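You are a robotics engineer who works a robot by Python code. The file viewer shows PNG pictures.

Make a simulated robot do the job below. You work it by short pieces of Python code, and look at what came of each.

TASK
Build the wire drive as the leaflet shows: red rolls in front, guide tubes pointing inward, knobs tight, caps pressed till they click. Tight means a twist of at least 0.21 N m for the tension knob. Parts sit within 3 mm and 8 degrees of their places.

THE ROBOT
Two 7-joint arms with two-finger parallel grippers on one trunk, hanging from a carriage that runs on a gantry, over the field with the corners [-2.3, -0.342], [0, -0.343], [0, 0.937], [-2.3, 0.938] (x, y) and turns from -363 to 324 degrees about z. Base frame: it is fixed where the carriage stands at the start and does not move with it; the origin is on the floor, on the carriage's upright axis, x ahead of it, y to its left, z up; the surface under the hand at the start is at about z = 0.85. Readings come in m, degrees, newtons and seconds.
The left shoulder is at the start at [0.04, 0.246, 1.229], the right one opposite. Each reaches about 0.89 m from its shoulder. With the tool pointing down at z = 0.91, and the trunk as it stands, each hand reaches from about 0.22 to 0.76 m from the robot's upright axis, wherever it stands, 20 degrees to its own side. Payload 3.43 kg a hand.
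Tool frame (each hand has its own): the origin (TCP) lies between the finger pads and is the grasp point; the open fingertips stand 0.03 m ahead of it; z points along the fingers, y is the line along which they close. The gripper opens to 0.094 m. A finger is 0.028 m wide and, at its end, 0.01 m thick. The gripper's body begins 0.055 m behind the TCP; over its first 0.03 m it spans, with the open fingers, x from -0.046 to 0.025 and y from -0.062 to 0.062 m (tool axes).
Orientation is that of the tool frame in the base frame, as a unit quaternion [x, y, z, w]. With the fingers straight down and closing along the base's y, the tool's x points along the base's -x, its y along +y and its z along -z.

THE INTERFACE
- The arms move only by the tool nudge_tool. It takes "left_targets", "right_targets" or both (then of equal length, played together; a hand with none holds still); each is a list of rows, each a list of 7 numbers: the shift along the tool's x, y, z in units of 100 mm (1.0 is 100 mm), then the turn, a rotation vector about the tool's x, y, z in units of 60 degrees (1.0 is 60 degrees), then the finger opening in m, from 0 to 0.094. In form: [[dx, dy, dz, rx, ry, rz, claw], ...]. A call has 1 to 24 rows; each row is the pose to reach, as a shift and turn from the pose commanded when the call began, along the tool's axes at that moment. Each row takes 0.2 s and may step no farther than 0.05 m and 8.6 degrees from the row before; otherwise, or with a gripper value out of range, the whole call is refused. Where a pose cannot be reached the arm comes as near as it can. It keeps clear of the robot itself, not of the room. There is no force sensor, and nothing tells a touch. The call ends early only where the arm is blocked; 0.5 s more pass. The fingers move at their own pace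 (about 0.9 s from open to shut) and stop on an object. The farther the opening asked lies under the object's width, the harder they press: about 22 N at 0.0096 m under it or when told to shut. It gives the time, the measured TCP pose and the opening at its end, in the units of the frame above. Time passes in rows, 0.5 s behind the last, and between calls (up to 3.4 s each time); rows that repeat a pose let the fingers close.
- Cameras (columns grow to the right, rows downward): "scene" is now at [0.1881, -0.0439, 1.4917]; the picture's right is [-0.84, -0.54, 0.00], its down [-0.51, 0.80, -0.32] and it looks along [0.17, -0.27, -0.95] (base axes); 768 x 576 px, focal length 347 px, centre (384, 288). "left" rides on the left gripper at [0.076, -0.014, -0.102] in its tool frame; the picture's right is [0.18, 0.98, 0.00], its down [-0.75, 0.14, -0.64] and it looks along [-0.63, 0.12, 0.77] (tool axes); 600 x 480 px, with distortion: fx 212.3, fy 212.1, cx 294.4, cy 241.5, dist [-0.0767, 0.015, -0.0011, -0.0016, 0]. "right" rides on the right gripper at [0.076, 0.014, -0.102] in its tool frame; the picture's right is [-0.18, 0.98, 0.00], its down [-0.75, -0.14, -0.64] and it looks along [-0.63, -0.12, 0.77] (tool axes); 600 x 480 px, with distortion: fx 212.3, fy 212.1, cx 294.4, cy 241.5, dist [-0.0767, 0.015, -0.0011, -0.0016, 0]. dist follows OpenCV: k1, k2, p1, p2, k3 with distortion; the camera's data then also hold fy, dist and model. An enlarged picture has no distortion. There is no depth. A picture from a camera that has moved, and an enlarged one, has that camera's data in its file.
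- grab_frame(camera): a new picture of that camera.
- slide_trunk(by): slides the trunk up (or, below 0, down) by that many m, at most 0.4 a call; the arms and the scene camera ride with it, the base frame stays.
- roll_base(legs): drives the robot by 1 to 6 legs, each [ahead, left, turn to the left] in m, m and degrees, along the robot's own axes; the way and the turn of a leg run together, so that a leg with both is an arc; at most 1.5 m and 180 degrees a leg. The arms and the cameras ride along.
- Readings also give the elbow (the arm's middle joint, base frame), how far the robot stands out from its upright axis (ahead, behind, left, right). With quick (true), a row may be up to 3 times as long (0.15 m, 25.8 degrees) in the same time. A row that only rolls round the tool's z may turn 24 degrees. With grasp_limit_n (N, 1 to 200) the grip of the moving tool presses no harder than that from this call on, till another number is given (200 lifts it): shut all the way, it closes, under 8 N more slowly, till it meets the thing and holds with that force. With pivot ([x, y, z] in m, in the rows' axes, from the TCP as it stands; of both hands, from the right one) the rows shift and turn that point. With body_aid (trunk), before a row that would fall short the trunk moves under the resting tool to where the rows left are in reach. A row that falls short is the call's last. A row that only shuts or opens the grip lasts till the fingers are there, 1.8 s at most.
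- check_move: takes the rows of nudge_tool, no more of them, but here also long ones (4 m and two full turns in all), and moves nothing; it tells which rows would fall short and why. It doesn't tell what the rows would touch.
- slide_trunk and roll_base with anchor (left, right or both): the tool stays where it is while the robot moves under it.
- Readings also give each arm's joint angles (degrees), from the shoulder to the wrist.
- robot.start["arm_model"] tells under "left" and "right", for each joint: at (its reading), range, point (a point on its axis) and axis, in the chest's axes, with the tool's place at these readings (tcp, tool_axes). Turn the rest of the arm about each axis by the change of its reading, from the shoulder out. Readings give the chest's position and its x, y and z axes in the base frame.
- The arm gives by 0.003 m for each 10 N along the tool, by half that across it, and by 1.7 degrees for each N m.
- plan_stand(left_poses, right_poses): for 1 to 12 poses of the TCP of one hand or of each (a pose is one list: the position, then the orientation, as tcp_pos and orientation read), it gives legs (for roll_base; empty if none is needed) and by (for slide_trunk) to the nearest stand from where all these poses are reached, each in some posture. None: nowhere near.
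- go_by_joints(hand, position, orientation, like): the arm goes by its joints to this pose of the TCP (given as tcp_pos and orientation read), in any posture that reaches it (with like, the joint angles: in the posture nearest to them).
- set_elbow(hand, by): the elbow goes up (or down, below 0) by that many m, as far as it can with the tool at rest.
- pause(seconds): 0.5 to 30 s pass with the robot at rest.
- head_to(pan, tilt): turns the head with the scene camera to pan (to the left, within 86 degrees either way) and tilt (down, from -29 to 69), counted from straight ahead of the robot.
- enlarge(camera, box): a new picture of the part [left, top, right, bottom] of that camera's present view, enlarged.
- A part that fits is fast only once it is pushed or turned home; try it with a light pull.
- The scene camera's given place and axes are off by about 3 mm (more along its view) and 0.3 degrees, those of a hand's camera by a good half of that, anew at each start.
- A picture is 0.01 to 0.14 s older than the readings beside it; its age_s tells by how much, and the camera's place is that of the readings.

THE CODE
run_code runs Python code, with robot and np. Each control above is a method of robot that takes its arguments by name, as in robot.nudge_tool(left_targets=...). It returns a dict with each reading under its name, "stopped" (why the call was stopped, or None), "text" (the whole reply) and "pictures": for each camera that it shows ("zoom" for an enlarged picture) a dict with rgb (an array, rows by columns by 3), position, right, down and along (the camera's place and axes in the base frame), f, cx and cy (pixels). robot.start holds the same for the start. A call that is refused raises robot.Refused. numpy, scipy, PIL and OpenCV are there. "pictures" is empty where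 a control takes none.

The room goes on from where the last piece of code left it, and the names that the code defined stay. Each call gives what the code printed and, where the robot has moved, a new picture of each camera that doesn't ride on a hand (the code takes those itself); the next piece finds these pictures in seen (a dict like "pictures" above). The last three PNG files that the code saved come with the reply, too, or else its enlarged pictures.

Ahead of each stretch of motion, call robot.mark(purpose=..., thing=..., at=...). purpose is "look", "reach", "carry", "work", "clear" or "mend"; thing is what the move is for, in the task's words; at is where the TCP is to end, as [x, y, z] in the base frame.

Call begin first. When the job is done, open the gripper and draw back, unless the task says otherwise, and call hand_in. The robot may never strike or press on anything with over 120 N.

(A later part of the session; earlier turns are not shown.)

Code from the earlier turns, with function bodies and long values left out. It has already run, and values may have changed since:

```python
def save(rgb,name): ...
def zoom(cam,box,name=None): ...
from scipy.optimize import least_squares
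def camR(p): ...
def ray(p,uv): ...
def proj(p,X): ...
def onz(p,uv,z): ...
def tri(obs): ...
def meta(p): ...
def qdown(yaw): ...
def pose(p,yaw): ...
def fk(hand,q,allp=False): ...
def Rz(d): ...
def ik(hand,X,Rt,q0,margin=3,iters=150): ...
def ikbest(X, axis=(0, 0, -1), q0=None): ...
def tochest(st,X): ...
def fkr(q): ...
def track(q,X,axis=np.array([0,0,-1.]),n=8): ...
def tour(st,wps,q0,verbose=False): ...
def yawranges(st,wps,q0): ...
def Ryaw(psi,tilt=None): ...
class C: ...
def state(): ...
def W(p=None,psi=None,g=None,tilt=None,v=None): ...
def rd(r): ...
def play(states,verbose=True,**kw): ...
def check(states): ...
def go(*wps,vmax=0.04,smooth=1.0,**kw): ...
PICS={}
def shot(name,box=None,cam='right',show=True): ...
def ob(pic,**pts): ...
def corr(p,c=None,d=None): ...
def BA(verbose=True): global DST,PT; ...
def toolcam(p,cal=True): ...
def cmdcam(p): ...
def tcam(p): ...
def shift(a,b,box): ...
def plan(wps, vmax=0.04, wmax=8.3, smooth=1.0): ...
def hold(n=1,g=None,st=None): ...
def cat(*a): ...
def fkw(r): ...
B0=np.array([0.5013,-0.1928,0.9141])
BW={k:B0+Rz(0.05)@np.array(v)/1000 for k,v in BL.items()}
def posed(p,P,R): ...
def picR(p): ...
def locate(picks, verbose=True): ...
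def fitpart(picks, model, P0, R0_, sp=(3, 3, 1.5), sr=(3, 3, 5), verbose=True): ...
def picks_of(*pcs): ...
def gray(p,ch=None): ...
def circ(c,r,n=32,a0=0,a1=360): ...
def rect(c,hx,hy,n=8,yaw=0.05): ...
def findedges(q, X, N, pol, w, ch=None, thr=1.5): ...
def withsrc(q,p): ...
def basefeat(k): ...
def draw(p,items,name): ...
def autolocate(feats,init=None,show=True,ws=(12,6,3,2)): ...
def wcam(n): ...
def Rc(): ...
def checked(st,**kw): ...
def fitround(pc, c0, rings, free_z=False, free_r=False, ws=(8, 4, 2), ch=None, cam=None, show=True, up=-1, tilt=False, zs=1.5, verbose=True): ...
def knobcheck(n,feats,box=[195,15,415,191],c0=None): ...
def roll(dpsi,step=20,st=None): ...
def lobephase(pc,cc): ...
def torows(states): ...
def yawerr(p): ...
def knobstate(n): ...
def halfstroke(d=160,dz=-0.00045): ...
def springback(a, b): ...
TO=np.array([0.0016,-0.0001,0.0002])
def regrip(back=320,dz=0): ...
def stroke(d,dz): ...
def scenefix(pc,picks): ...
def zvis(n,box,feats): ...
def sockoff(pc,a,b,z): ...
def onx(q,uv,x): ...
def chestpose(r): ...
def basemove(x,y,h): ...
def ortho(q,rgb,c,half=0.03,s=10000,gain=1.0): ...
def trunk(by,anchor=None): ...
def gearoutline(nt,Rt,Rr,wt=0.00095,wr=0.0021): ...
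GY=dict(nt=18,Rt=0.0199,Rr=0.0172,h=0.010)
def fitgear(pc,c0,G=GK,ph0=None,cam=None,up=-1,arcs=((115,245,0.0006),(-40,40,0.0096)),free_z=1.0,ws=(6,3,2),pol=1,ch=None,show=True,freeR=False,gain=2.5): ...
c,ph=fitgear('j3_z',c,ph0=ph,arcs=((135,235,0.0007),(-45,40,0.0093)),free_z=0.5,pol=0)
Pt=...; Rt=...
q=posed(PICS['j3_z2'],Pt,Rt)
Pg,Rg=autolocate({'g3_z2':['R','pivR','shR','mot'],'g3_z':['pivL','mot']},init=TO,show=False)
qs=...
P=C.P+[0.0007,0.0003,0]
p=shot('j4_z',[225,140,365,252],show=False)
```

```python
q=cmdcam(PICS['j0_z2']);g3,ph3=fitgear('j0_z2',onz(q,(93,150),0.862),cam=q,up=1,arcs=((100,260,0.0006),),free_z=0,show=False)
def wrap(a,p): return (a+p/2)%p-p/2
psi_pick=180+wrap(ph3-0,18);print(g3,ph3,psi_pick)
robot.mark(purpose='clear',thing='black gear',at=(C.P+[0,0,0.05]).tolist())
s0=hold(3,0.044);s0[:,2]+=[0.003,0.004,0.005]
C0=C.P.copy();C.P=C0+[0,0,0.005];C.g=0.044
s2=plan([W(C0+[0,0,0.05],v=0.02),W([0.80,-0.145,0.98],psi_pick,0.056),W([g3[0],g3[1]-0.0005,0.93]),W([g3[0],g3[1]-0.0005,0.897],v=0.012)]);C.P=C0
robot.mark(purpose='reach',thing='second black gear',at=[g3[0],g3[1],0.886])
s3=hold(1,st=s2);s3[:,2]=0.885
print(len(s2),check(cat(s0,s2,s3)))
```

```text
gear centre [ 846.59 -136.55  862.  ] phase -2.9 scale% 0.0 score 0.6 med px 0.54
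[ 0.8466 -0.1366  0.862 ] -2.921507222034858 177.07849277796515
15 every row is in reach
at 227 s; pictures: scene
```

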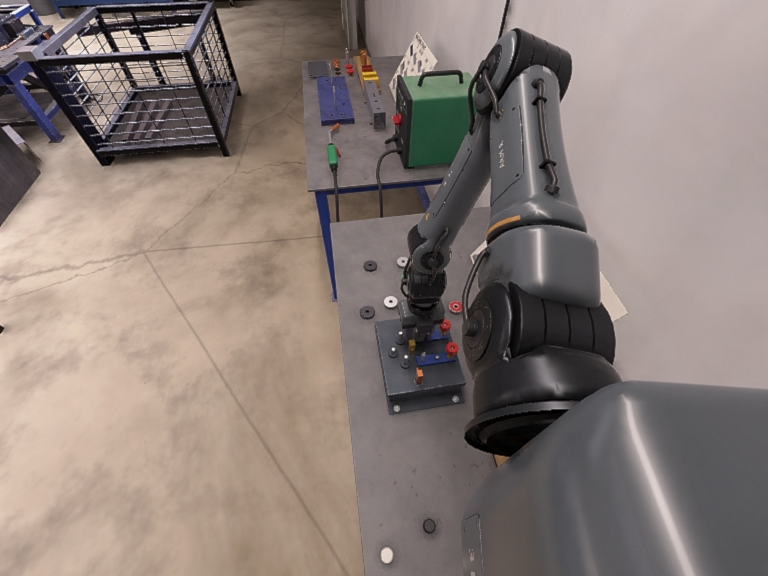

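```python
play(cat(s0,s2))
p=shot('k1_z',[235,140,355,236],show=False);print(fkw(C.last)-C.P)
c,ph=fitgear('k1_z',[0,0,0.0358],arcs=((90,270,0.0007),(-65,65,0.0093)),free_z=1.5)
s=shot('s_a',[378,305,462,380],cam='scene')
```

```text
t 232.0 rows 18 cmd [ 0.8466 -0.1371  0.897 ] 177.1 err mm [-1.5 -0.7 -1.2] deg [-0.23  0.12 -0.06] gap 0.0561 q [  47.   62. -106.   15.  -47.   42.  -37.] trunk 1.4019
[-0.0006 -0.0021  0.0002]
gear centre [-0.34 -0.72 35.67] phase -0.4 scale% 0.0 score 0.73 med px 0.62
at 232 s; pictures: scene, o_k1_z.png, s_a.png
```

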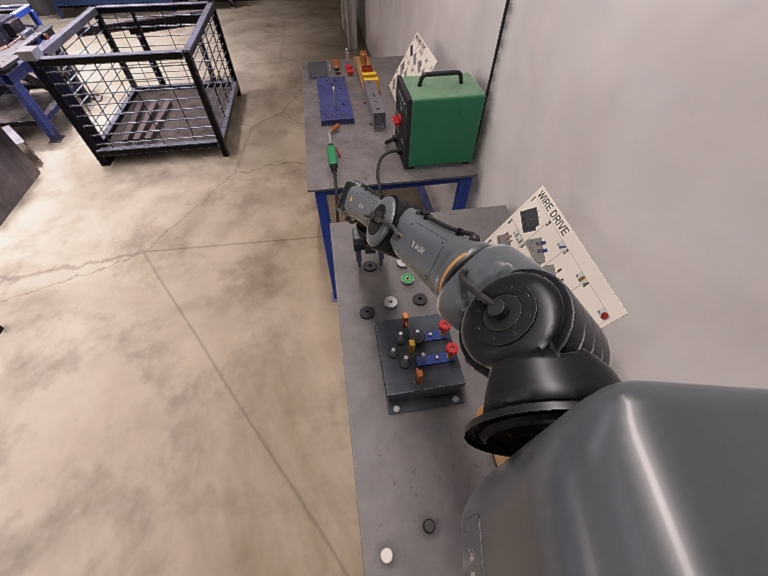

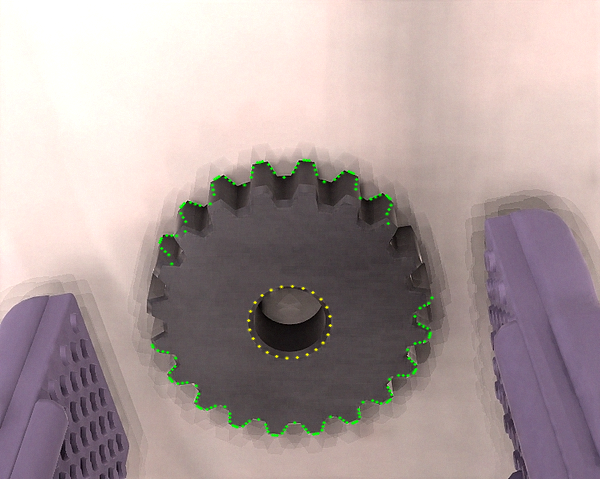

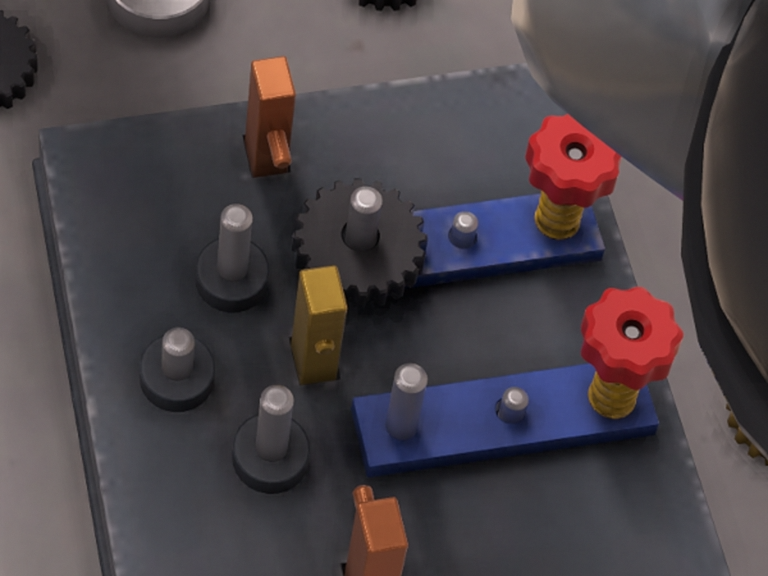

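```python
st=plan([W(C.P+[-0.004,-0.0002,-0.0118])],vmax=0.005)
checked(cat(st,hold(1,0.0,st)))
p=shot('k2_z',[240,150,350,238],show=False);print(fkw(C.last)-C.P)
GA=((135,235,0.0007),(-45,40,0.0093))
c,ph=fitgear('k2_z',[0.0035,0,0.0238],arcs=GA,free_z=1)
```

```text
t 234.0 rows 5 cmd [ 0.8426 -0.1373  0.8852] 177.1 err mm [-2.  -0.4 -0.1] deg [-0.23  0.01 -0.06] gap 0.0387 q [  45.   61. -105.   15.  -45.   42.  -36.] trunk 1.4019
[-0.0007 -0.0017  0.0007]
gear centre [ 3.5  0.  23.8] phase 0.0 scale% 0.0 score 0.94 med px 1.09
at 234 s; pictures: scene, o_k2_z.png
```

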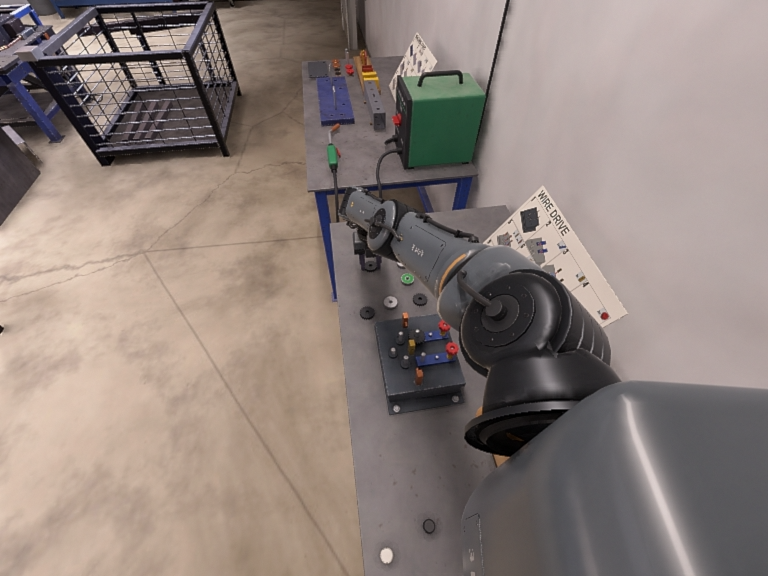

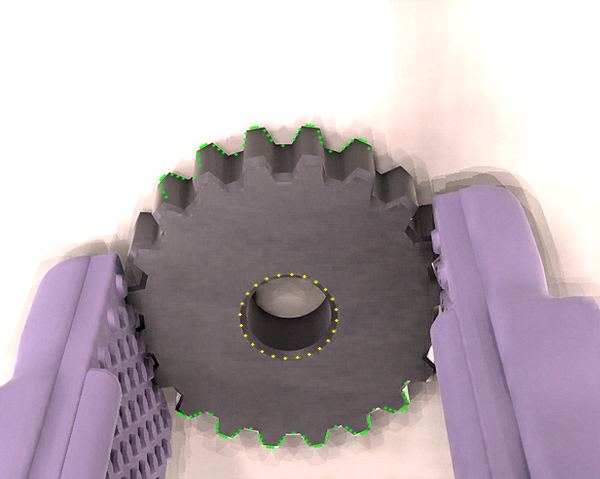

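```python
import inspect
_ls=least_squares
def least_squares(f,x0,**k):
    x0=np.where(np.abs(x0)<1e-6,0,x0)
    if 0<np.linalg.norm(x0)<0.3: x0=np.zeros_like(x0)
    return _ls(f,x0,**k)
c,ph=fitgear('k2_z',[0.0035,0,0.0238],arcs=GA,free_z=1,show=False)
TO=np.array([-0.0009,-0.0006,0.0007])
def above(k,c,psi,gap=0.006,h=0.010):
    return BW[k]+[0,0,gap+h]-Ryaw(psi)@c-TO
t=above('shL',c,180)
robot.mark(purpose='carry',thing='second black gear',at=[t[0],t[1],0.962])
checked(plan([W(C.P+[-0.005,0,0.04],v=0.025),W([0.66,-0.16,1.01],180),W([t[0],t[1],1.01],v=0.03),W(t,v=0.007)]))
p=shot('k3_z',[240,150,350,238],show=False);print(fkw(C.last)-C.P)
c,ph=fitgear('k3_z',c,ph0=ph,arcs=GA,free_z=0.5,pol=0)
p=shot('k3_z3',[190,15,470,239])
```

```text
gear centre [ 3.25 -0.04 24.24] phase 0.1 scale% -0.0 score 0.94 med px 0.88
t 237.4 rows 15 cmd [ 0.5309 -0.1711  0.9946] 180.0 err mm [ 0.6 -0.7  1. ] deg [-0.23  0.23  0.11] gap 0.0386 q [ 43. 112. -92. 128. -42. -12.  -4.] trunk 1.4011
[-0.0014 -0.001  -0.0004]
gear centre [ 3.32 -0.01 24.16] phase 0.1 scale% 0.0 score 0.79 med px 0.84
at 237 s; pictures: scene, o_k3_z.png, k3_z3.png
```

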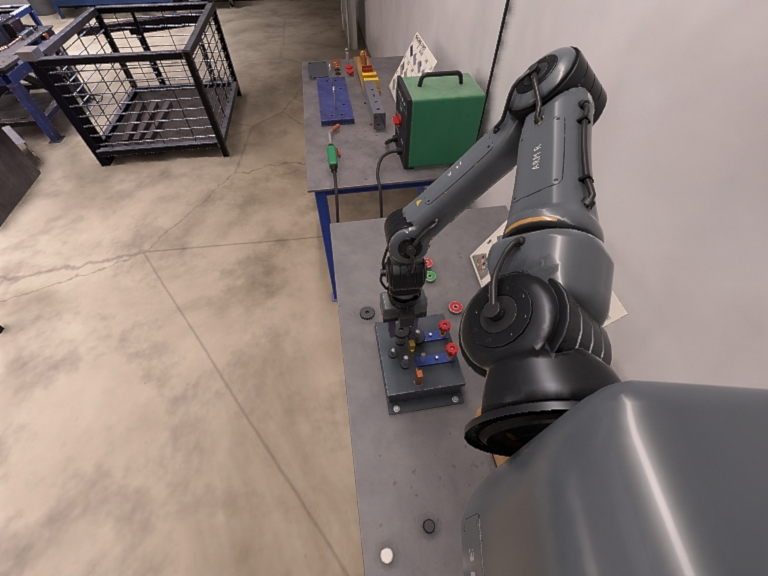

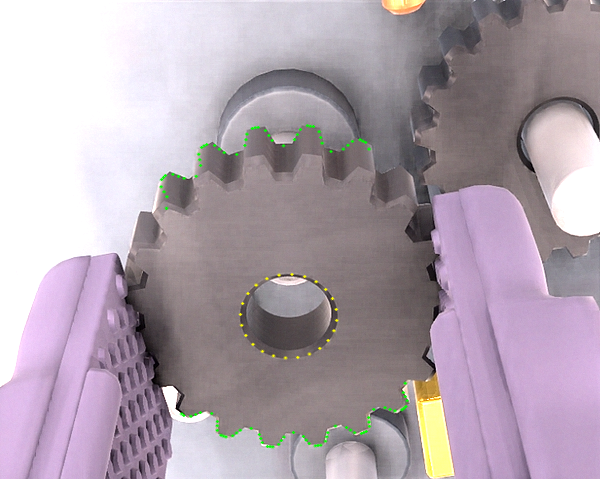

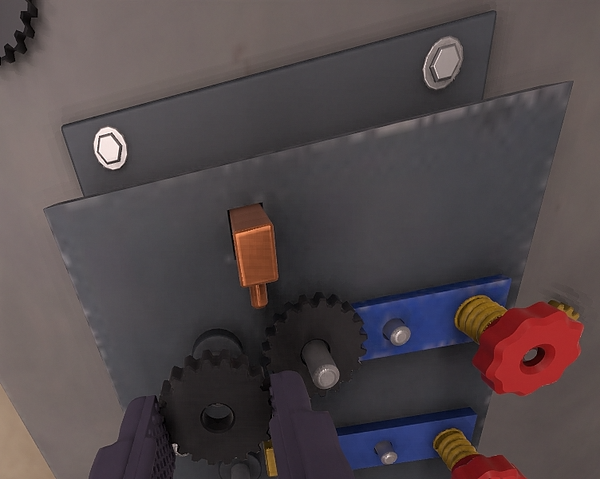

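```python
Pt,Rt=locate({'k3_z3':dict(dLF=(43,208),dLB=(574,81),pLF=(62,125),pLB=(495,11),bLF=(109,149),bLB=(444,62),pivL=(400,337),pivR=(390,459))})
q=posed(PICS['k3_z3'],Pt,Rt);print('pinL',(onz(q,(327,379),0.9548)-B0)*1000)
print('gear',(Pt+Rt@c-BW['shL'])*1000)
print(fitround('k3_z',(BW['shL']+[0,0,-0.034]-Pt)@Rt,[(.012,0,0,-70,50)],free_r=True,ws=(8,4,2))*1000,(BW['shL']+[0,0,-0.034]-Pt)@Rt*1000)
```

```text
tool-cmd mm [-1.14 -0.86  0.33] rot vs cmd deg [-0.2   0.04  0.05] res px [0.5 1.1 0.9 0.2 0.8 1.4 0.9 0.5]
pinL [ 31.1588 -21.4079  40.7   ]
gear [-0.1796 -0.3725 15.7077]
centre [ 3.32 -0.22 73.87] tilt [-0.  0.] r [np.float64(11.35)] med px 0.13 n 48
[ 3.3242 -0.2193 73.8684] [ 3.5273 -0.5529 73.8684]
at 237 s; pictures: o_k3_z.png
```

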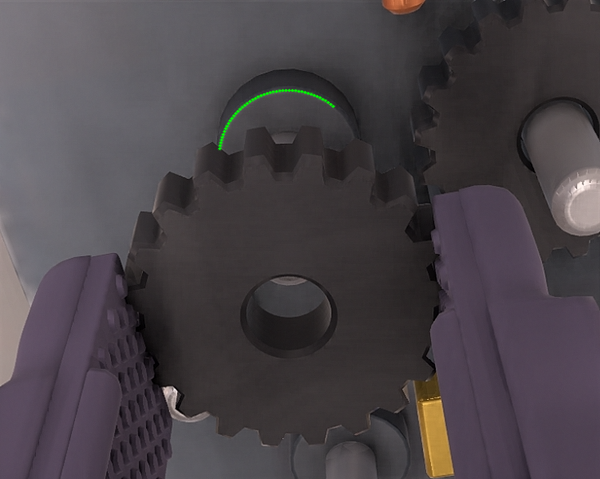

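```python
P=C.P+[0.0001,0.0002,0]
go(W(P+[0,0,-0.014],v=0.004),W(P+[0,0,-0.033]),vmax=0.008)
p=shot('k4_z',[225,140,365,252],show=False);save(np.clip(p['rgb']*1.8,0,255),'k4_z.png');e=fkw(C.last)-C.P;print(e)
assert abs(e[2])<0.0025
robot.mark(purpose='clear',thing='second black gear',at=(C.P+[0,0,0.05]).tolist())
s0=hold(1,0.044);C0=C.P.copy();C.g=0.044
gy=PT['gearY']-TO
s2=plan([W(C0+[0,0,0.045],v=0.02),W([0.51,-0.26,1.025],135,0.052),W([gy[0],gy[1]-0.002,1.01],90),W([gy[0],gy[1],0.93],v=0.03),W([gy[0],gy[1],0.897],v=0.012)])
robot.mark(purpose='reach',thing='yellow gear',at=[gy[0],gy[1],0.886])
checked(cat(s0,s2))
p=shot('l1_z',[235,140,355,236],show=False);print(fkw(C.last)-C.P)
c,ph=fitgear('l1_z',[0,0,0.0355],G=GY,arcs=((90,270,0.0007),(-65,65,0.0093)),free_z=0,freeR=True,ch=(-.5,-.5,1),gain=1.3)
s=shot('s_a',[378,305,462,380],cam='scene')
```

```text
t 239.1 rows 7 cmd [ 0.531  -0.1709  0.9616] 180.0 err mm [-1.9 -1.   0.5] deg [-0.11  0.23  0.11] gap 0.0386 q [ 42. 108. -96. 124. -38. -14.  -5.] trunk 1.3998
[-0.001  -0.001   0.0016]
t 244.4 rows 21 cmd [ 0.4847 -0.3565  0.897 ] 90.0 err mm [-0.7 -1.   1.6] deg [-0.24  0.24  0.  ] gap 0.0517 q [  51.  111. -142.  119.   -1.  -15.   60.] trunk 1.3981
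[-0.0005  0.0006  0.0021]
gear centre [ 2.43  2.64 35.5 ] phase 3.3 scale% -2.0 score 0.86 med px 0.68
at 244 s; pictures: scene, k4_z.png, o_l1_z.png, s_a.png
```

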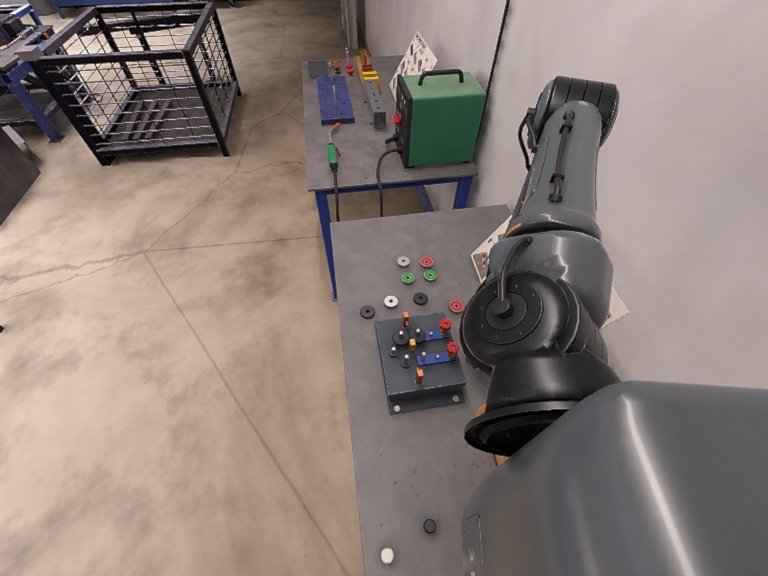

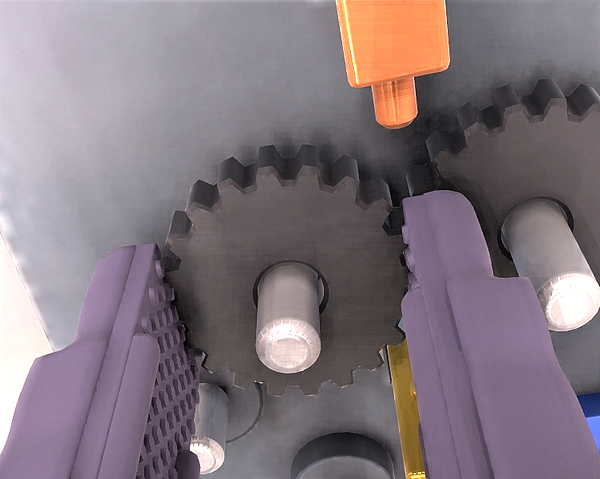

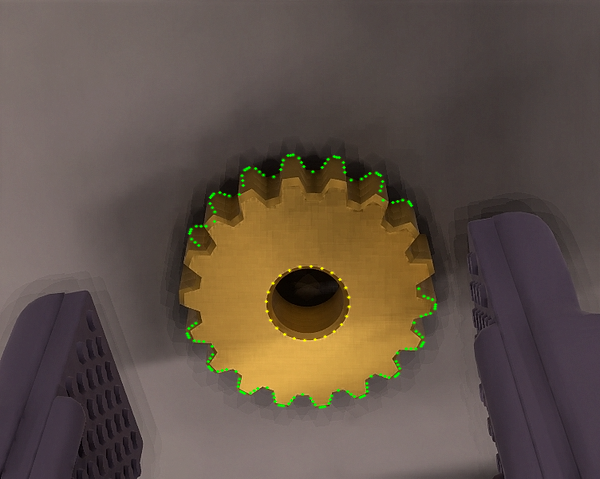

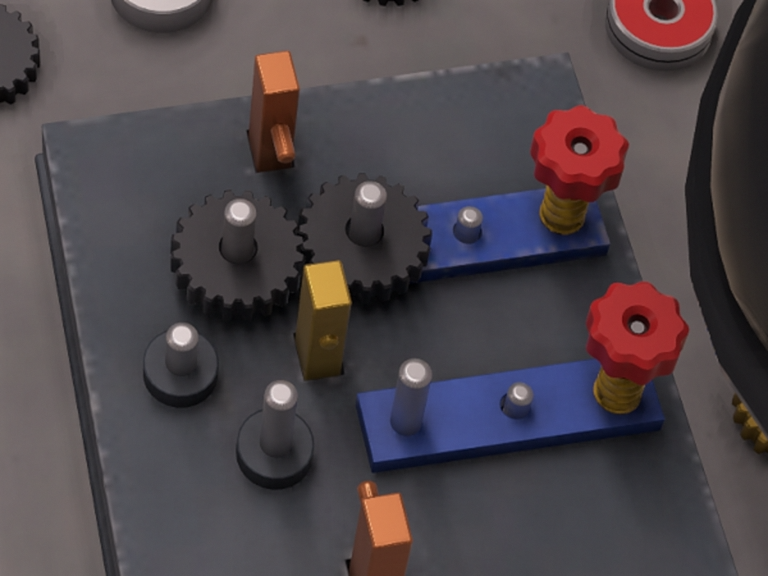

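```python
GY=dict(nt=18,Rt=0.0197,Rr=0.0170,h=0.010)
c,ph=fitgear('l1_z',[0.002,0.0026,0.0365],G=GY,arcs=((90,270,0.0007),(-65,65,0.0093)),free_z=0.7,ch=(-.5,-.5,1),gain=1.3,show=False)
tgt=C.P+Rc()@c-Ryaw(86)@np.array([0.003,0,0.024])+[0,0,0.0005]
st=plan([W(tgt,86)],vmax=0.005)
checked(cat(st,hold(1,0.0,st)))
p=shot('l2_z',[240,150,350,238],show=False);print(fkw(C.last)-C.P)
c,ph=fitgear('l2_z',[0.003,0,0.024],G=GY,arcs=GA,free_z=1,ch=(-.5,-.5,1),gain=1.3,show=False)
psi=90+wrap(13-(270-ph),20);print('place yaw',psi)
t=above('mot',c,psi)
robot.mark(purpose='carry',thing='yellow gear',at=[t[0],t[1],0.962])
checked(plan([W(C.P+[0,0,0.05],v=0.025),W([0.487,-0.35,1.02]),W([t[0],t[1]-0.01,1.018],psi),W([t[0],t[1],1.0],v=0.015),W(t,v=0.007)]))
p=shot('l3_z',[240,150,350,238],show=False);print(fkw(C.last)-C.P)
c,ph=fitgear('l3_z',c,ph0=ph,G=GY,arcs=GA,free_z=0.5,ch=(-.5,-.5,1),gain=1.3)
p=shot('l3_z3',[175,30,415,222])
```

```text
gear centre [ 1.74  2.52 36.79] phase 3.4 scale% -0.0 score 0.93 med px 0.67
t 246.7 rows 5 cmd [ 0.4824 -0.3552  0.8847] 86.0 err mm [-1.1 -1.5  0.9] deg [-0.23  0.41 -0.13] gap 0.0344 q [  45.  105. -141.  117.    5.  -16.   68.] trunk 1.4001
[-0.0003 -0.0003  0.0025]
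gear centre [ 1.4   0.05 24.21] phase -1.3 scale% -0.0 score 0.94 med px 0.7
place yaw 91.6744147697375
t 250.2 rows 15 cmd [ 0.5022 -0.1456  0.9788] 91.7 err mm [ 0.3 -1.6  1.8] deg [-0.25  0.24 -0.05] gap 0.0344 q [ 25. 107. -77. 130. -39. -16.  92.] trunk 1.4011
[-0.0017 -0.0019  0.0016]
gear centre [ 1.48  0.09 24.1 ] phase -1.5 scale% 0.0 score 0.97 med px 0.73
at 250 s; pictures: scene, o_l3_z.png, l3_z3.png
```

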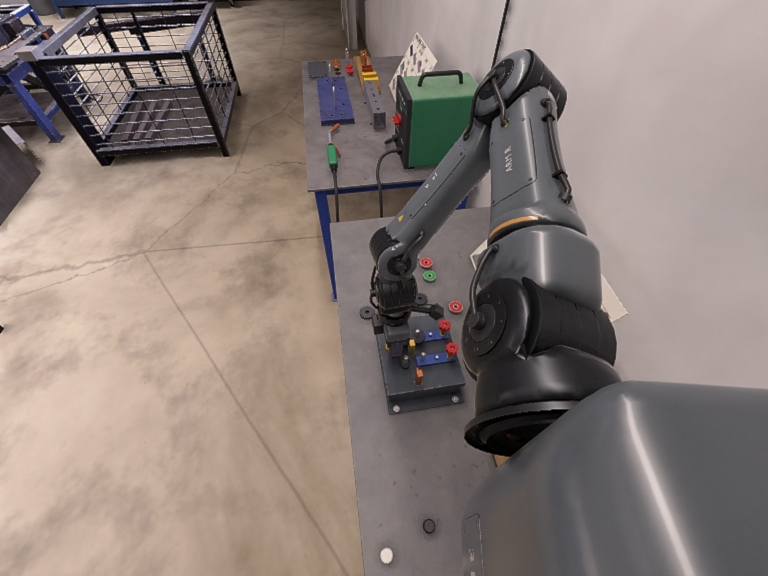

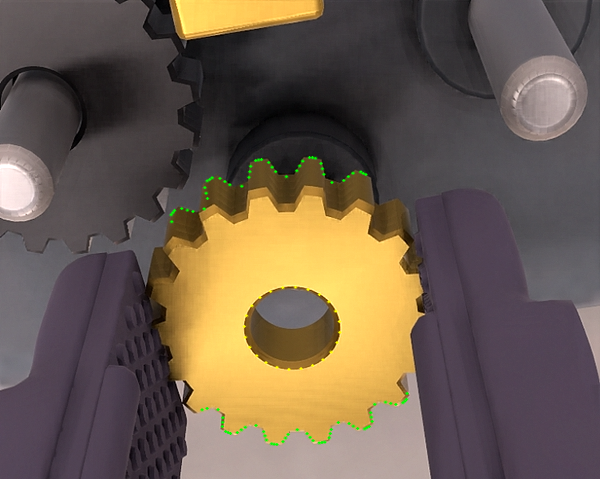

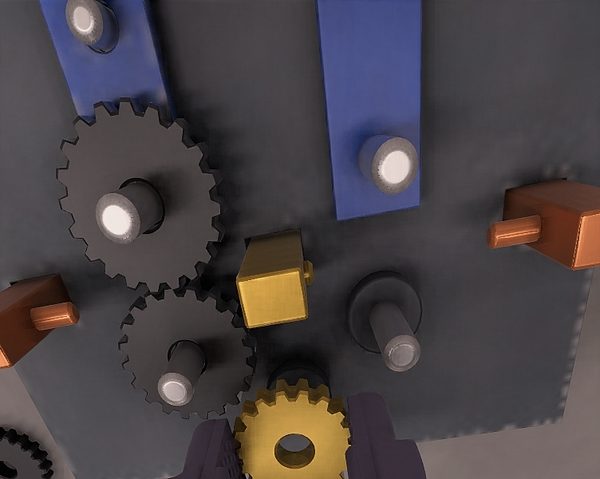

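```python
Pt,Rt=locate({'l3_z3':dict(shL=(173,389),shR=(403,354),pivL=(85,18)),'l3_z':dict(shR=(545,103))})
q=posed(PICS['l3_z3'],Pt,Rt);print('pinL',(onz(q,(116,219),0.9548)-B0)*1000,'pinR',(onz(q,(396,166),0.9548)-B0)*1000)
print('gear',(Pt+Rt@c-BW['mot'])*1000)
for k in ('shL','pinL'):
    fitgear('l3_z3',np.r_[BW[k][:2],0.9311],cam=q,up=1,arcs=((120,230,0.0007),(-50,60,0.0007)),free_z=0.01,pol=0,show=False)
```

```text
tool-cmd mm [0.89 0.13 1.27] rot vs cmd deg [-0.24  0.11  0.06] res px [2.8 0.8 1.5 1. ]
pinL [ 32.1976 -21.0368  40.7   ] pinR [-31.4765 -20.6591  40.7   ]
gear [ 1.7098  0.5527 16.6845]
gear centre [ 534.26 -171.47  931.1 ] phase -2.0 scale% -0.0 score 0.7 med px 0.58
gear centre [ 533.95 -213.69  931.1 ] phase 7.3 scale% -0.0 score 0.73 med px 1.1
at 250 s; pictures: none, as the robot has not moved
```

```python
b=(BW['mot']+[0,0,-0.0182]-Pt)@Rt
print(fitround('l3_z',b,[(.01135,0,0,-65,55)],ws=(8,4,2))*1000,b*1000,c*1000)
p=shot('l3_z4',[222,150,362,262],show=False)
Pt,Rt=autolocate({'l3_z4':['shL','shR'],'l3_z3':['pivL']},init=Pt-C.P,ws=(4,3,2))
print('gear',(Pt+Rt@c-BW['mot'])*1000)
```

```text
centre [ 1.6   1.5  58.99] tilt [ 0. -0.] r [np.float64(11.35)] med px 0.16 n 47
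[ 1.5988  1.5001 58.9945] [ 1.8352  1.7465 58.9945] [ 1.4785  0.0905 24.1049]
tool-cmd mm [0.67 0.12 1.31] rot vs cmd [-0.25  0.13 -0.04] n 60 med px 0.8
gear [ 1.4783  0.5381 16.7242]
at 250 s; pictures: o_l3_z.png, o_l3_z4.png, o_l3_z3.png
```

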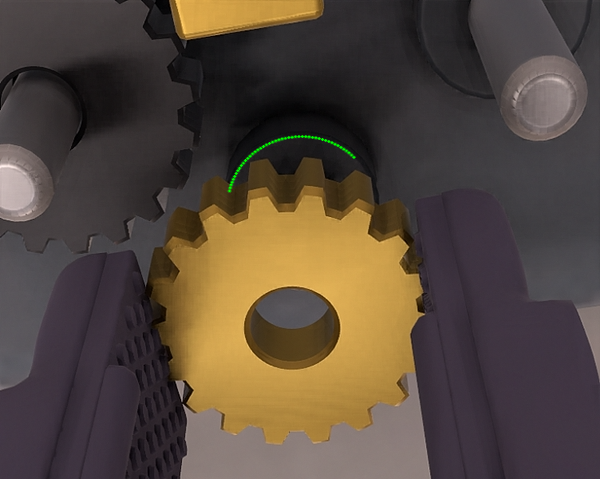

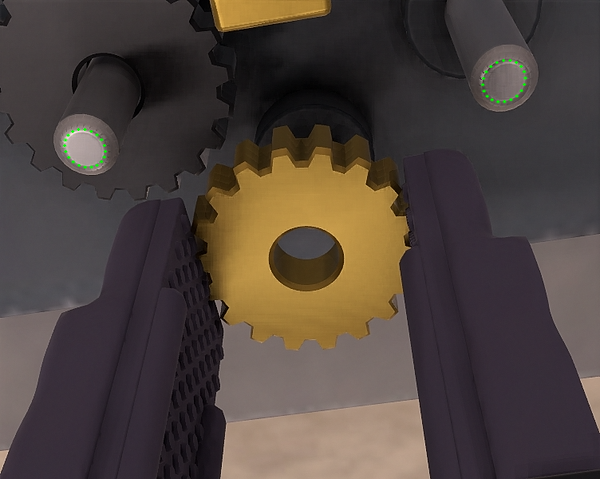

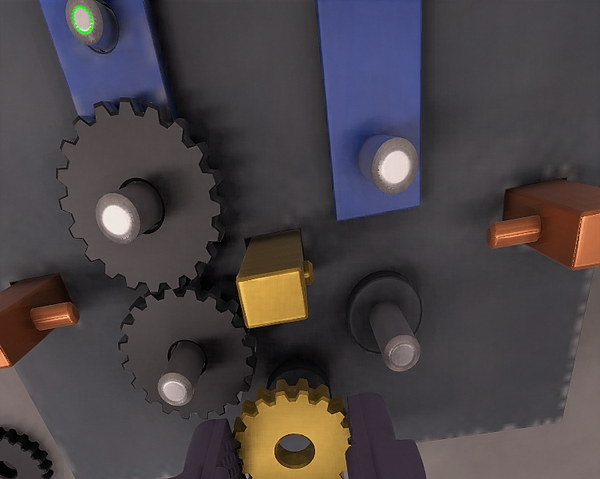

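```python
P=C.P+[-0.0017,-0.0008,0]
go(W(P+[0,0,-0.003],v=0.002),W(P+[0,0,-0.018]),vmax=0.004)
p=shot('l4_z',[225,140,365,252],show=False);save(np.clip(p['rgb']*1.3,0,255),'l4_z.png');e=fkw(C.last)-C.P;print(e)
cc,_=fitgear('l4_z',c,ph0=ph,G=GY,arcs=GA,free_z=0.5,ch=(-.5,-.5,1),show=False)
assert abs(e[2])<0.003 and np.linalg.norm(cc-c)<0.0012
robot.mark(purpose='clear',thing='yellow gear',at=(C.P+[0,0,0.05]).tolist())
s0=hold(1,0.042);C0=C.P.copy();C.g=0.042
g=PT['g1']+[0.001,0.001,0]-TO
s2=plan([W(C0+[0,0,0.045],v=0.02),W([0.63,-0.115,1.0],160,0.056),W([g[0],g[1],0.94],180),W([g[0],g[1],0.897],v=0.012)])
robot.mark(purpose='reach',thing='third black gear',at=[g[0],g[1],0.886])
checked(cat(s0,s2))
p=shot('m1_z',[235,140,355,236],show=False);print(fkw(C.last)-C.P)
GO=((90,270,0.0007),(-65,65,0.0093))
c,ph=fitgear('m1_z',[0,0,0.0358],arcs=GO,free_z=1.2)
s=shot('s_a',[378,305,462,380],cam='scene')
```

```text
t 251.9 rows 7 cmd [ 0.5005 -0.1464  0.9608] 91.7 err mm [-0.7 -0.4  1.1] deg [-0.17  0.32  0.11] gap 0.0344 q [ 24. 104. -78. 128. -37. -18.  91.] trunk 1.4011
[-0.0012 -0.0004  0.0009]
gear centre [ 1.54  0.02 24.02] phase -1.4 scale% 0.0 score 0.97 med px 0.55
t 256.5 rows 19 cmd [ 0.6733 -0.1032  0.897 ] 180.0 err mm [-0.8 -1.8 -1.1] deg [-0.57  0.11  0.34] gap 0.0565 q [ 17.  89. -64.  86. -43.   2. -16.] trunk 1.4014
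[-0.0016 -0.0022 -0.0006]
gear centre [-2.2  -0.88 35.08] phase -5.9 scale% 0.0 score 0.74 med px 0.73
at 257 s; pictures: scene, l4_z.png, o_m1_z.png, s_a.png
```

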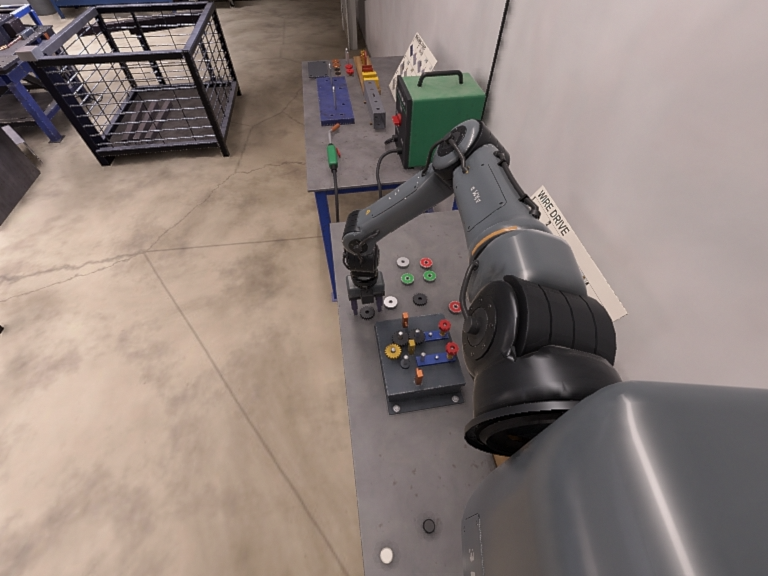

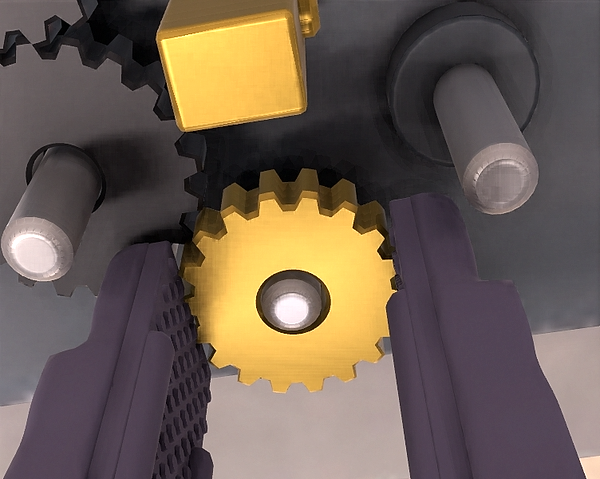

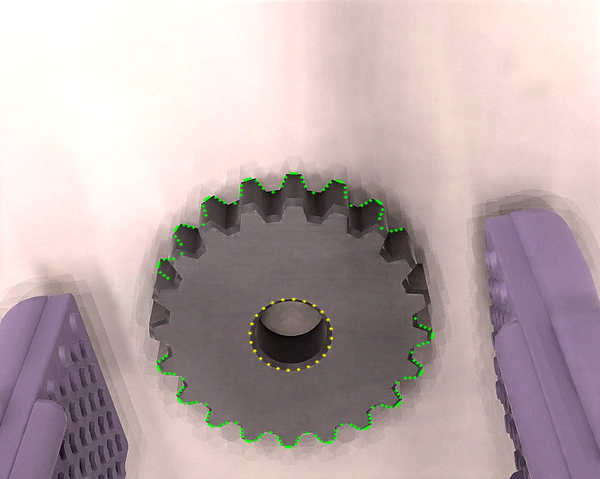

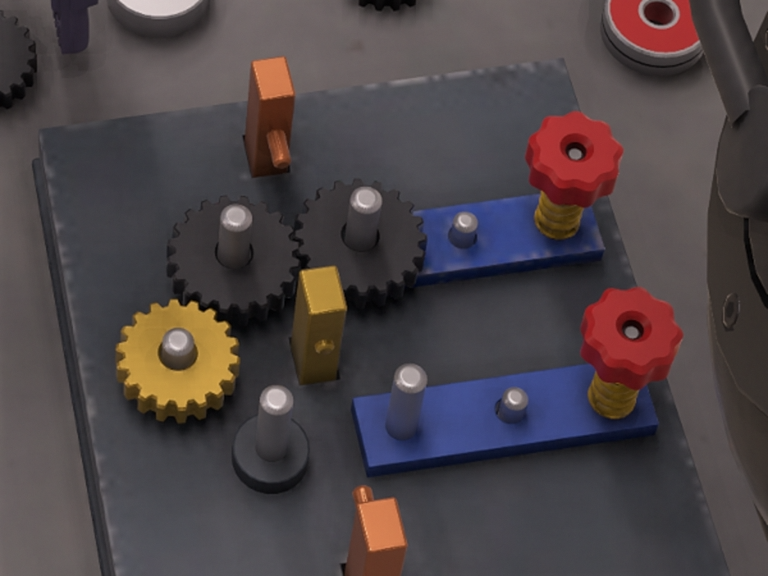

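```python
def pickround(c,psi,want,dz=0.0):
    e=fkw(C.last)-C.P-FK0   # part of the present lag that will settle
    tgt=C.P+Rc()@c-Ryaw(psi)@np.array(want)+0.5*np.array([e[0],e[1],0])+[0,0,dz]
    st=plan([W(tgt,psi)],vmax=0.005);checked(cat(st,hold(1,0.0,st)))
FK0=np.array([-0.0008,-0.0007,0.0008])
pickround(c,172.5,[0.003,0,0.0238],-0.0003)
p=shot('m2_z',[240,150,350,238],show=False);print(fkw(C.last)-C.P)
c,ph=fitgear('m2_z',[0.003,0,0.024],arcs=GA,free_z=1,show=False)
psi=180+wrap(13.6+ph,18);print('place yaw',psi)
t=above('shR',c,psi)
robot.mark(purpose='carry',thing='third black gear',at=[t[0],t[1],0.958])
checked(plan([W(C.P+[0,0,0.05],v=0.025),W([0.64,-0.115,1.01],psi),W([t[0]+0.01,t[1]+0.005,1.008],v=0.03),W(t,v=0.007)]))
p=shot('m3_z',[240,150,350,238],show=False);print(fkw(C.last)-C.P)
c,ph=fitgear('m3_z',c,ph0=ph,arcs=GA,free_z=0.5,pol=0)
p=shot('m3_z3',[205,45,445,237])
```

```text
t 258.8 rows 5 cmd [ 0.6677 -0.1026  0.8854] 172.5 err mm [-1.3 -2.2  0.5] deg [ 0.    0.   -0.07] gap 0.0396 q [ 16.  88. -64.  86. -42.   1.  -8.] trunk 1.4014
[-0.001  -0.0028  0.0007]
gear centre [ 3.08  0.15 24.16] phase 4.5 scale% -0.0 score 0.88 med px 0.8
place yaw 180.09042488032637
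t 261.9 rows 14 cmd [ 0.4671 -0.171   0.9946] 180.1 err mm [-0.4 -0.2  0.5] deg [-0.11  0.34 -0.09] gap 0.0396 q [ 18. 111. -76. 138. -33. -20.   5.] trunk 1.4007
[-0.0011 -0.0003  0.0012]
gear centre [ 2.93  0.11 24.48] phase 4.4 scale% -0.0 score 0.88 med px 0.7
at 262 s; pictures: scene, o_m3_z.png, m3_z3.png
```

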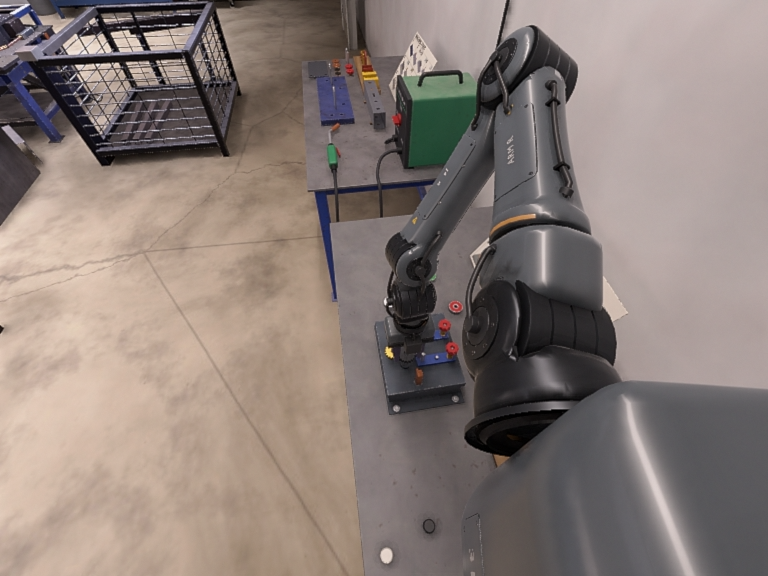

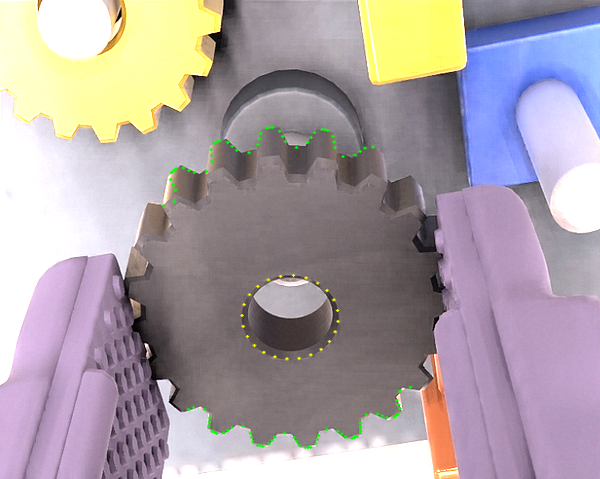

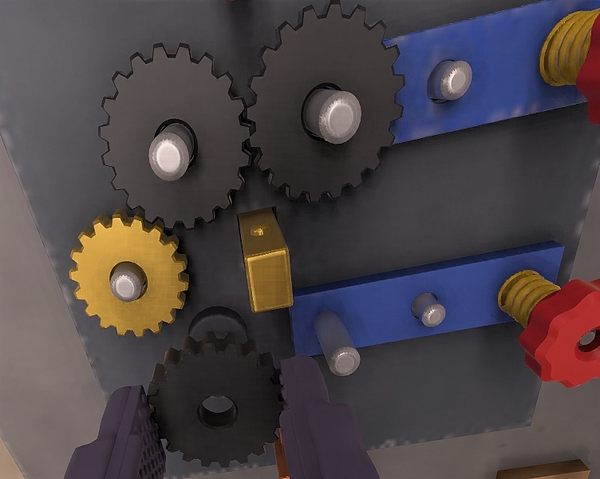

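```python
Pt,Rt=locate({'m3_z3':dict(shL=(168,157),mot=(124,289),pivL=(457,80),pivR=(434,316))})
q=posed(PICS['m3_z3'],Pt,Rt);print('pinL',(onz(q,(341,117),0.9548)-B0)*1000,'pinR',(onz(q,(344,363),0.9548)-B0)*1000)
print('gear',(Pt+Rt@c-BW['shR'])*1000)
b=(BW['shR']+[0,0,-0.034]-Pt)@Rt
print(fitround('m3_z',b,[(.01135,0,0,-65,50)],ws=(8,4,2),show=False)*1000,b*1000)
fitgear('m3_z3',np.r_[BW['mot'][:2],0.9311],G=GY,cam=q,up=1,arcs=((30,200,0.0007),),free_z=0.01,ch=(-.5,-.5,1),show=False)
```

```text
tool-cmd mm [-0.8  -0.56  0.59] rot vs cmd deg [-0.12  0.28 -0.04] res px [1.2 1.5 0.2 0.6]
pinL [ 32.0101 -21.2279  40.7   ] pinR [-31.5154 -20.3528  40.7   ]
gear [-0.1619  0.0381 15.5611]
centre [ 3.09  0.13 74.04] tilt [0. 0.] r [np.float64(11.35)] med px 0.19 n 48
[ 3.0917  0.1284 74.036 ] [ 3.3399  0.0408 74.036 ]
gear centre [ 500.77 -147.65  931.1 ] phase -6.3 scale% -0.0 score 1.0 med px 0.3
at 262 s; pictures: none, as the robot has not moved
```

```python
BW['pinL']=B0+np.array([32.0,-21.3,40.7])/1000;BW['pinR']=B0+np.array([-31.5,-20.5,40.7])/1000
P=C.P+[0.0001,-0.0001,0]
go(W(P+[0,0,-0.014],v=0.004),W(P+[0,0,-0.035]),vmax=0.008)
p=shot('m4_z',[225,140,365,252],show=False);save(np.clip(p['rgb']*1.8,0,255),'m4_z.png');e=fkw(C.last)-C.P;print(e)
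assert abs(e[2])<0.003
robot.mark(purpose='clear',thing='third black gear',at=(C.P+[0,0,0.05]).tolist())
s0=hold(1,0.044);C0=C.P.copy();C.g=0.044
g=PT['g2']+[0.0,0.001,0]-TO
s2=plan([W(C0+[0,0,0.05],v=0.02),W([0.66,-0.24,1.015],180,0.056),W([g[0],g[1],0.94],180),W([g[0],g[1],0.897],v=0.012)])
robot.mark(purpose='reach',thing='fourth black gear',at=[g[0],g[1],0.886])
checked(cat(s0,s2))
p=shot('n1_z',[235,140,355,236],show=False);print(fkw(C.last)-C.P)
c,ph=fitgear('n1_z',[0,0,0.0355],arcs=GO,free_z=1.2)
s=shot('s_a',[378,305,462,380],cam='scene')
```

```text
t 263.9 rows 8 cmd [ 0.4672 -0.1711  0.9596] 180.1 err mm [-1.7 -1.1  0.7] deg [-0.11  0.34 -0.09] gap 0.0396 q [ 16. 105. -78. 133. -30. -23.   3.] trunk 1.4007
[-0.001  -0.0005  0.0013]
t 267.8 rows 16 cmd [ 0.6946 -0.2638  0.897 ] 180.0 err mm [-1.6 -1.6  1.1] deg [-0.11  0.46  0.  ] gap 0.0555 q [ 15. 100. -90.  88. -15.  12. -17.] trunk 1.4006
[-0.0018 -0.0015  0.0013]
gear centre [-1.02 -0.38 37.39] phase -0.2 scale% -0.0 score 0.81 med px 0.67
at 268 s; pictures: scene, m4_z.png, o_n1_z.png, s_a.png
```

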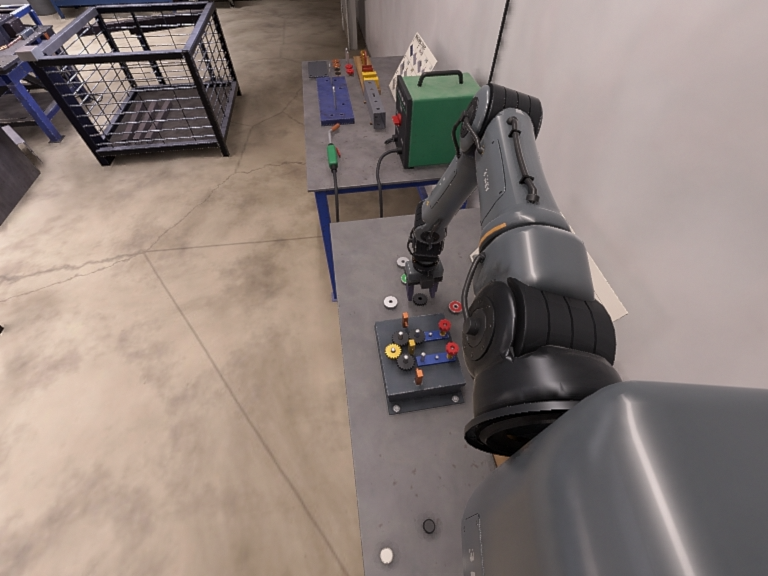

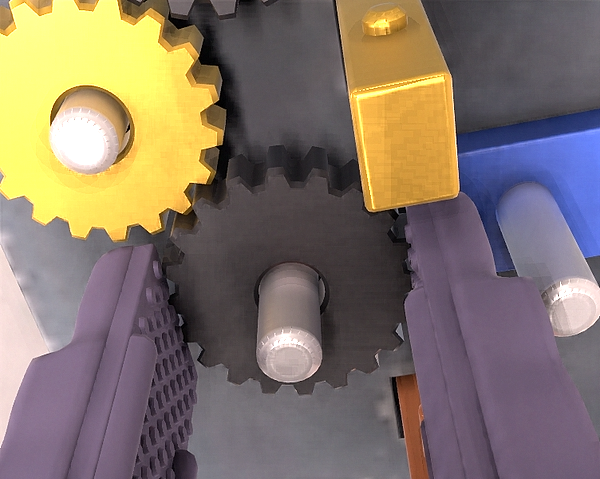

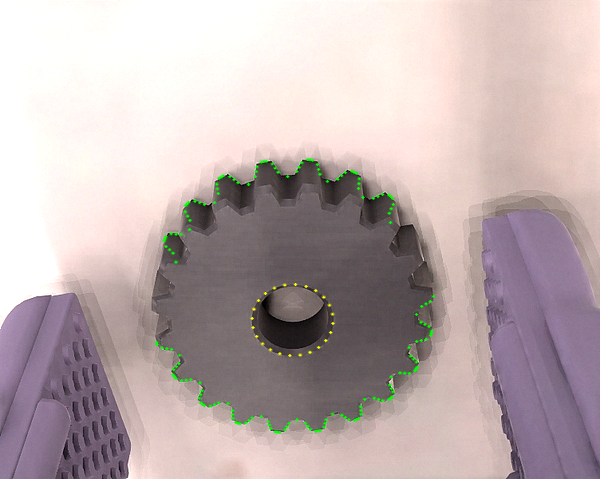

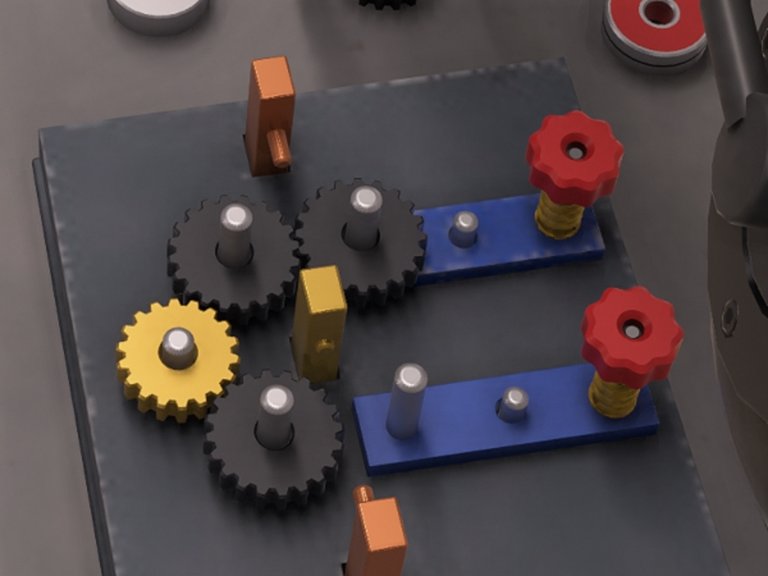

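```python
pickround(c,184.8,[0.001,0,0.024],0.0003)
p=shot('n2_z',[240,150,350,238],show=False);print(fkw(C.last)-C.P)
c,ph=fitgear('n2_z',[0.001,0,0.024],arcs=GA,free_z=1,show=False)
psi=180+wrap(13.4+ph,18);print('place yaw',psi)
t=above('pinR',c,psi)
robot.mark(purpose='carry',thing='fourth black gear',at=[t[0],t[1],0.961])
checked(plan([W(C.P+[0,0,0.05],v=0.025),W([0.66,-0.24,1.015],psi),W([t[0]+0.01,t[1],1.012],v=0.03),W(t,v=0.007)]))
p=shot('n3_z',[240,150,350,238],show=False);print(fkw(C.last)-C.P)
c,ph=fitgear('n3_z',c,ph0=ph,arcs=GA,free_z=0.5,pol=0)
p=shot('n3_z3',[170,45,410,237])
```

```text
t 270.1 rows 5 cmd [ 0.6921 -0.2639  0.8839] 184.8 err mm [-0.7 -1.9  0.4] deg [-0.13  0.45  0.13] gap 0.0387 q [ 14.  98. -90.  86. -14.  11. -21.] trunk 1.4006
[-0.0009 -0.0027  0.0011]
gear centre [ 0.97 -0.06 23.5 ] phase 5.4 scale% 0.0 score 0.8 med px 0.67
place yaw 180.7684634574196
t 273.5 rows 15 cmd [ 0.4697 -0.2128  0.9936] 180.8 err mm [-0.1 -2.5  0.7] deg [0.   0.   0.26] gap 0.0387 q [ 18. 116. -86. 138. -23. -20.  -4.] trunk 1.4008
[-0.0012 -0.0017  0.0008]
gear centre [ 0.94 -0.05 23.57] phase 5.3 scale% -0.0 score 0.9 med px 0.84
at 274 s; pictures: scene, o_n3_z.png, n3_z3.png
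```

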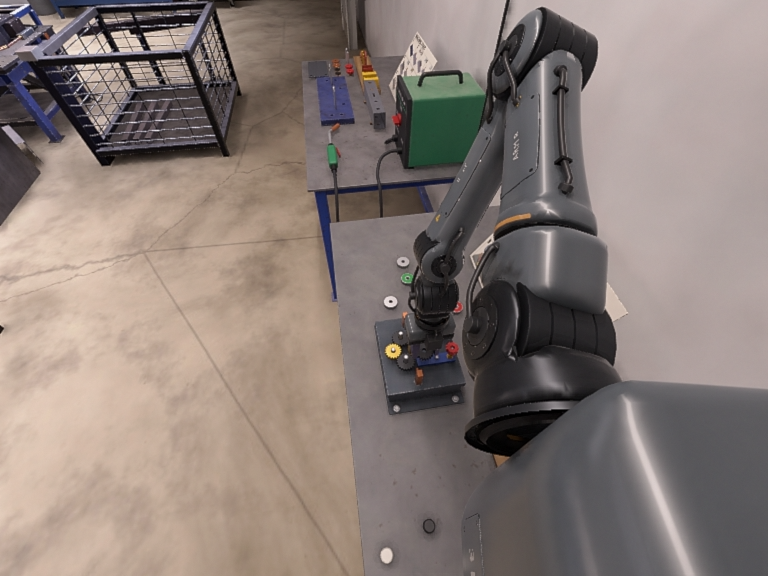

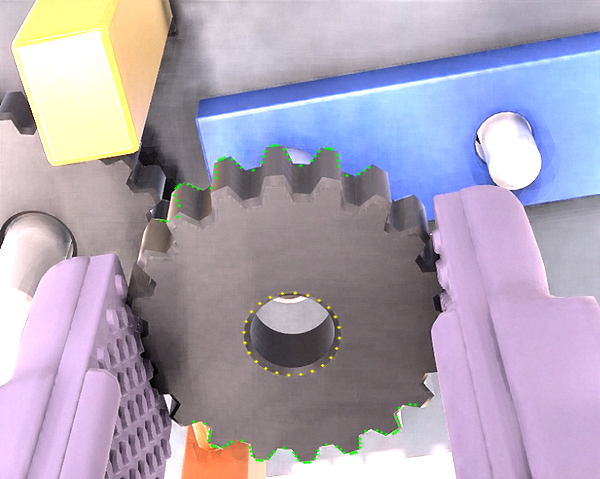

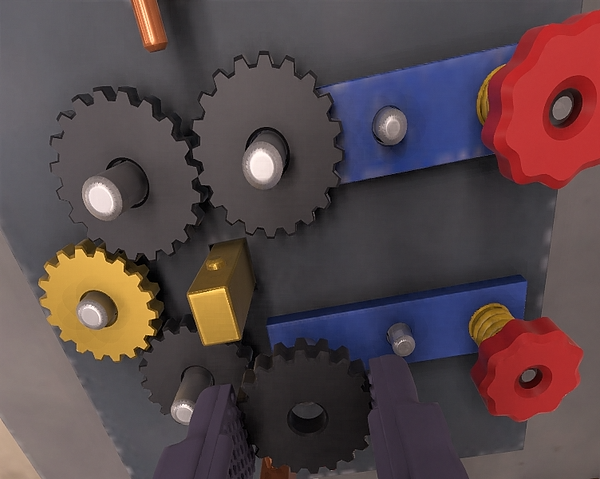

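```python
Pt,Rt=locate({'n3_z3':dict(shL=(100,198),mot=(91,315),pivL=(393,128),pivR=(406,346),shR=(183,412),studL=(562,108),studR=(528,376))})
q=posed(PICS['n3_z3'],Pt,Rt);print('pinL',(onz(q,(262,165),0.9548)-B0)*1000,[(onz(q,uv,0.9211)-B0)*1000 for uv in [(267,325),(526,282)]])
d=Pt+Rt@c-BW['pinR'];print('gear',d*1000)
```

```text
tool-cmd mm [-1.3  -1.02 -0.02] rot vs cmd deg [-0.03  0.08  0.29] res px [1.3 0.8 1.1 1.5 2.3 0.8 1.6]
pinL [ 32.044  -20.9345  40.7   ] [array([-19.8575,  -7.9739,   7.    ]), array([ -20.4423, -100.2722,    7.    ])]
gear [-0.4631 -0.4357 15.2103]
at 274 s; pictures: none, as the robot has not moved
```

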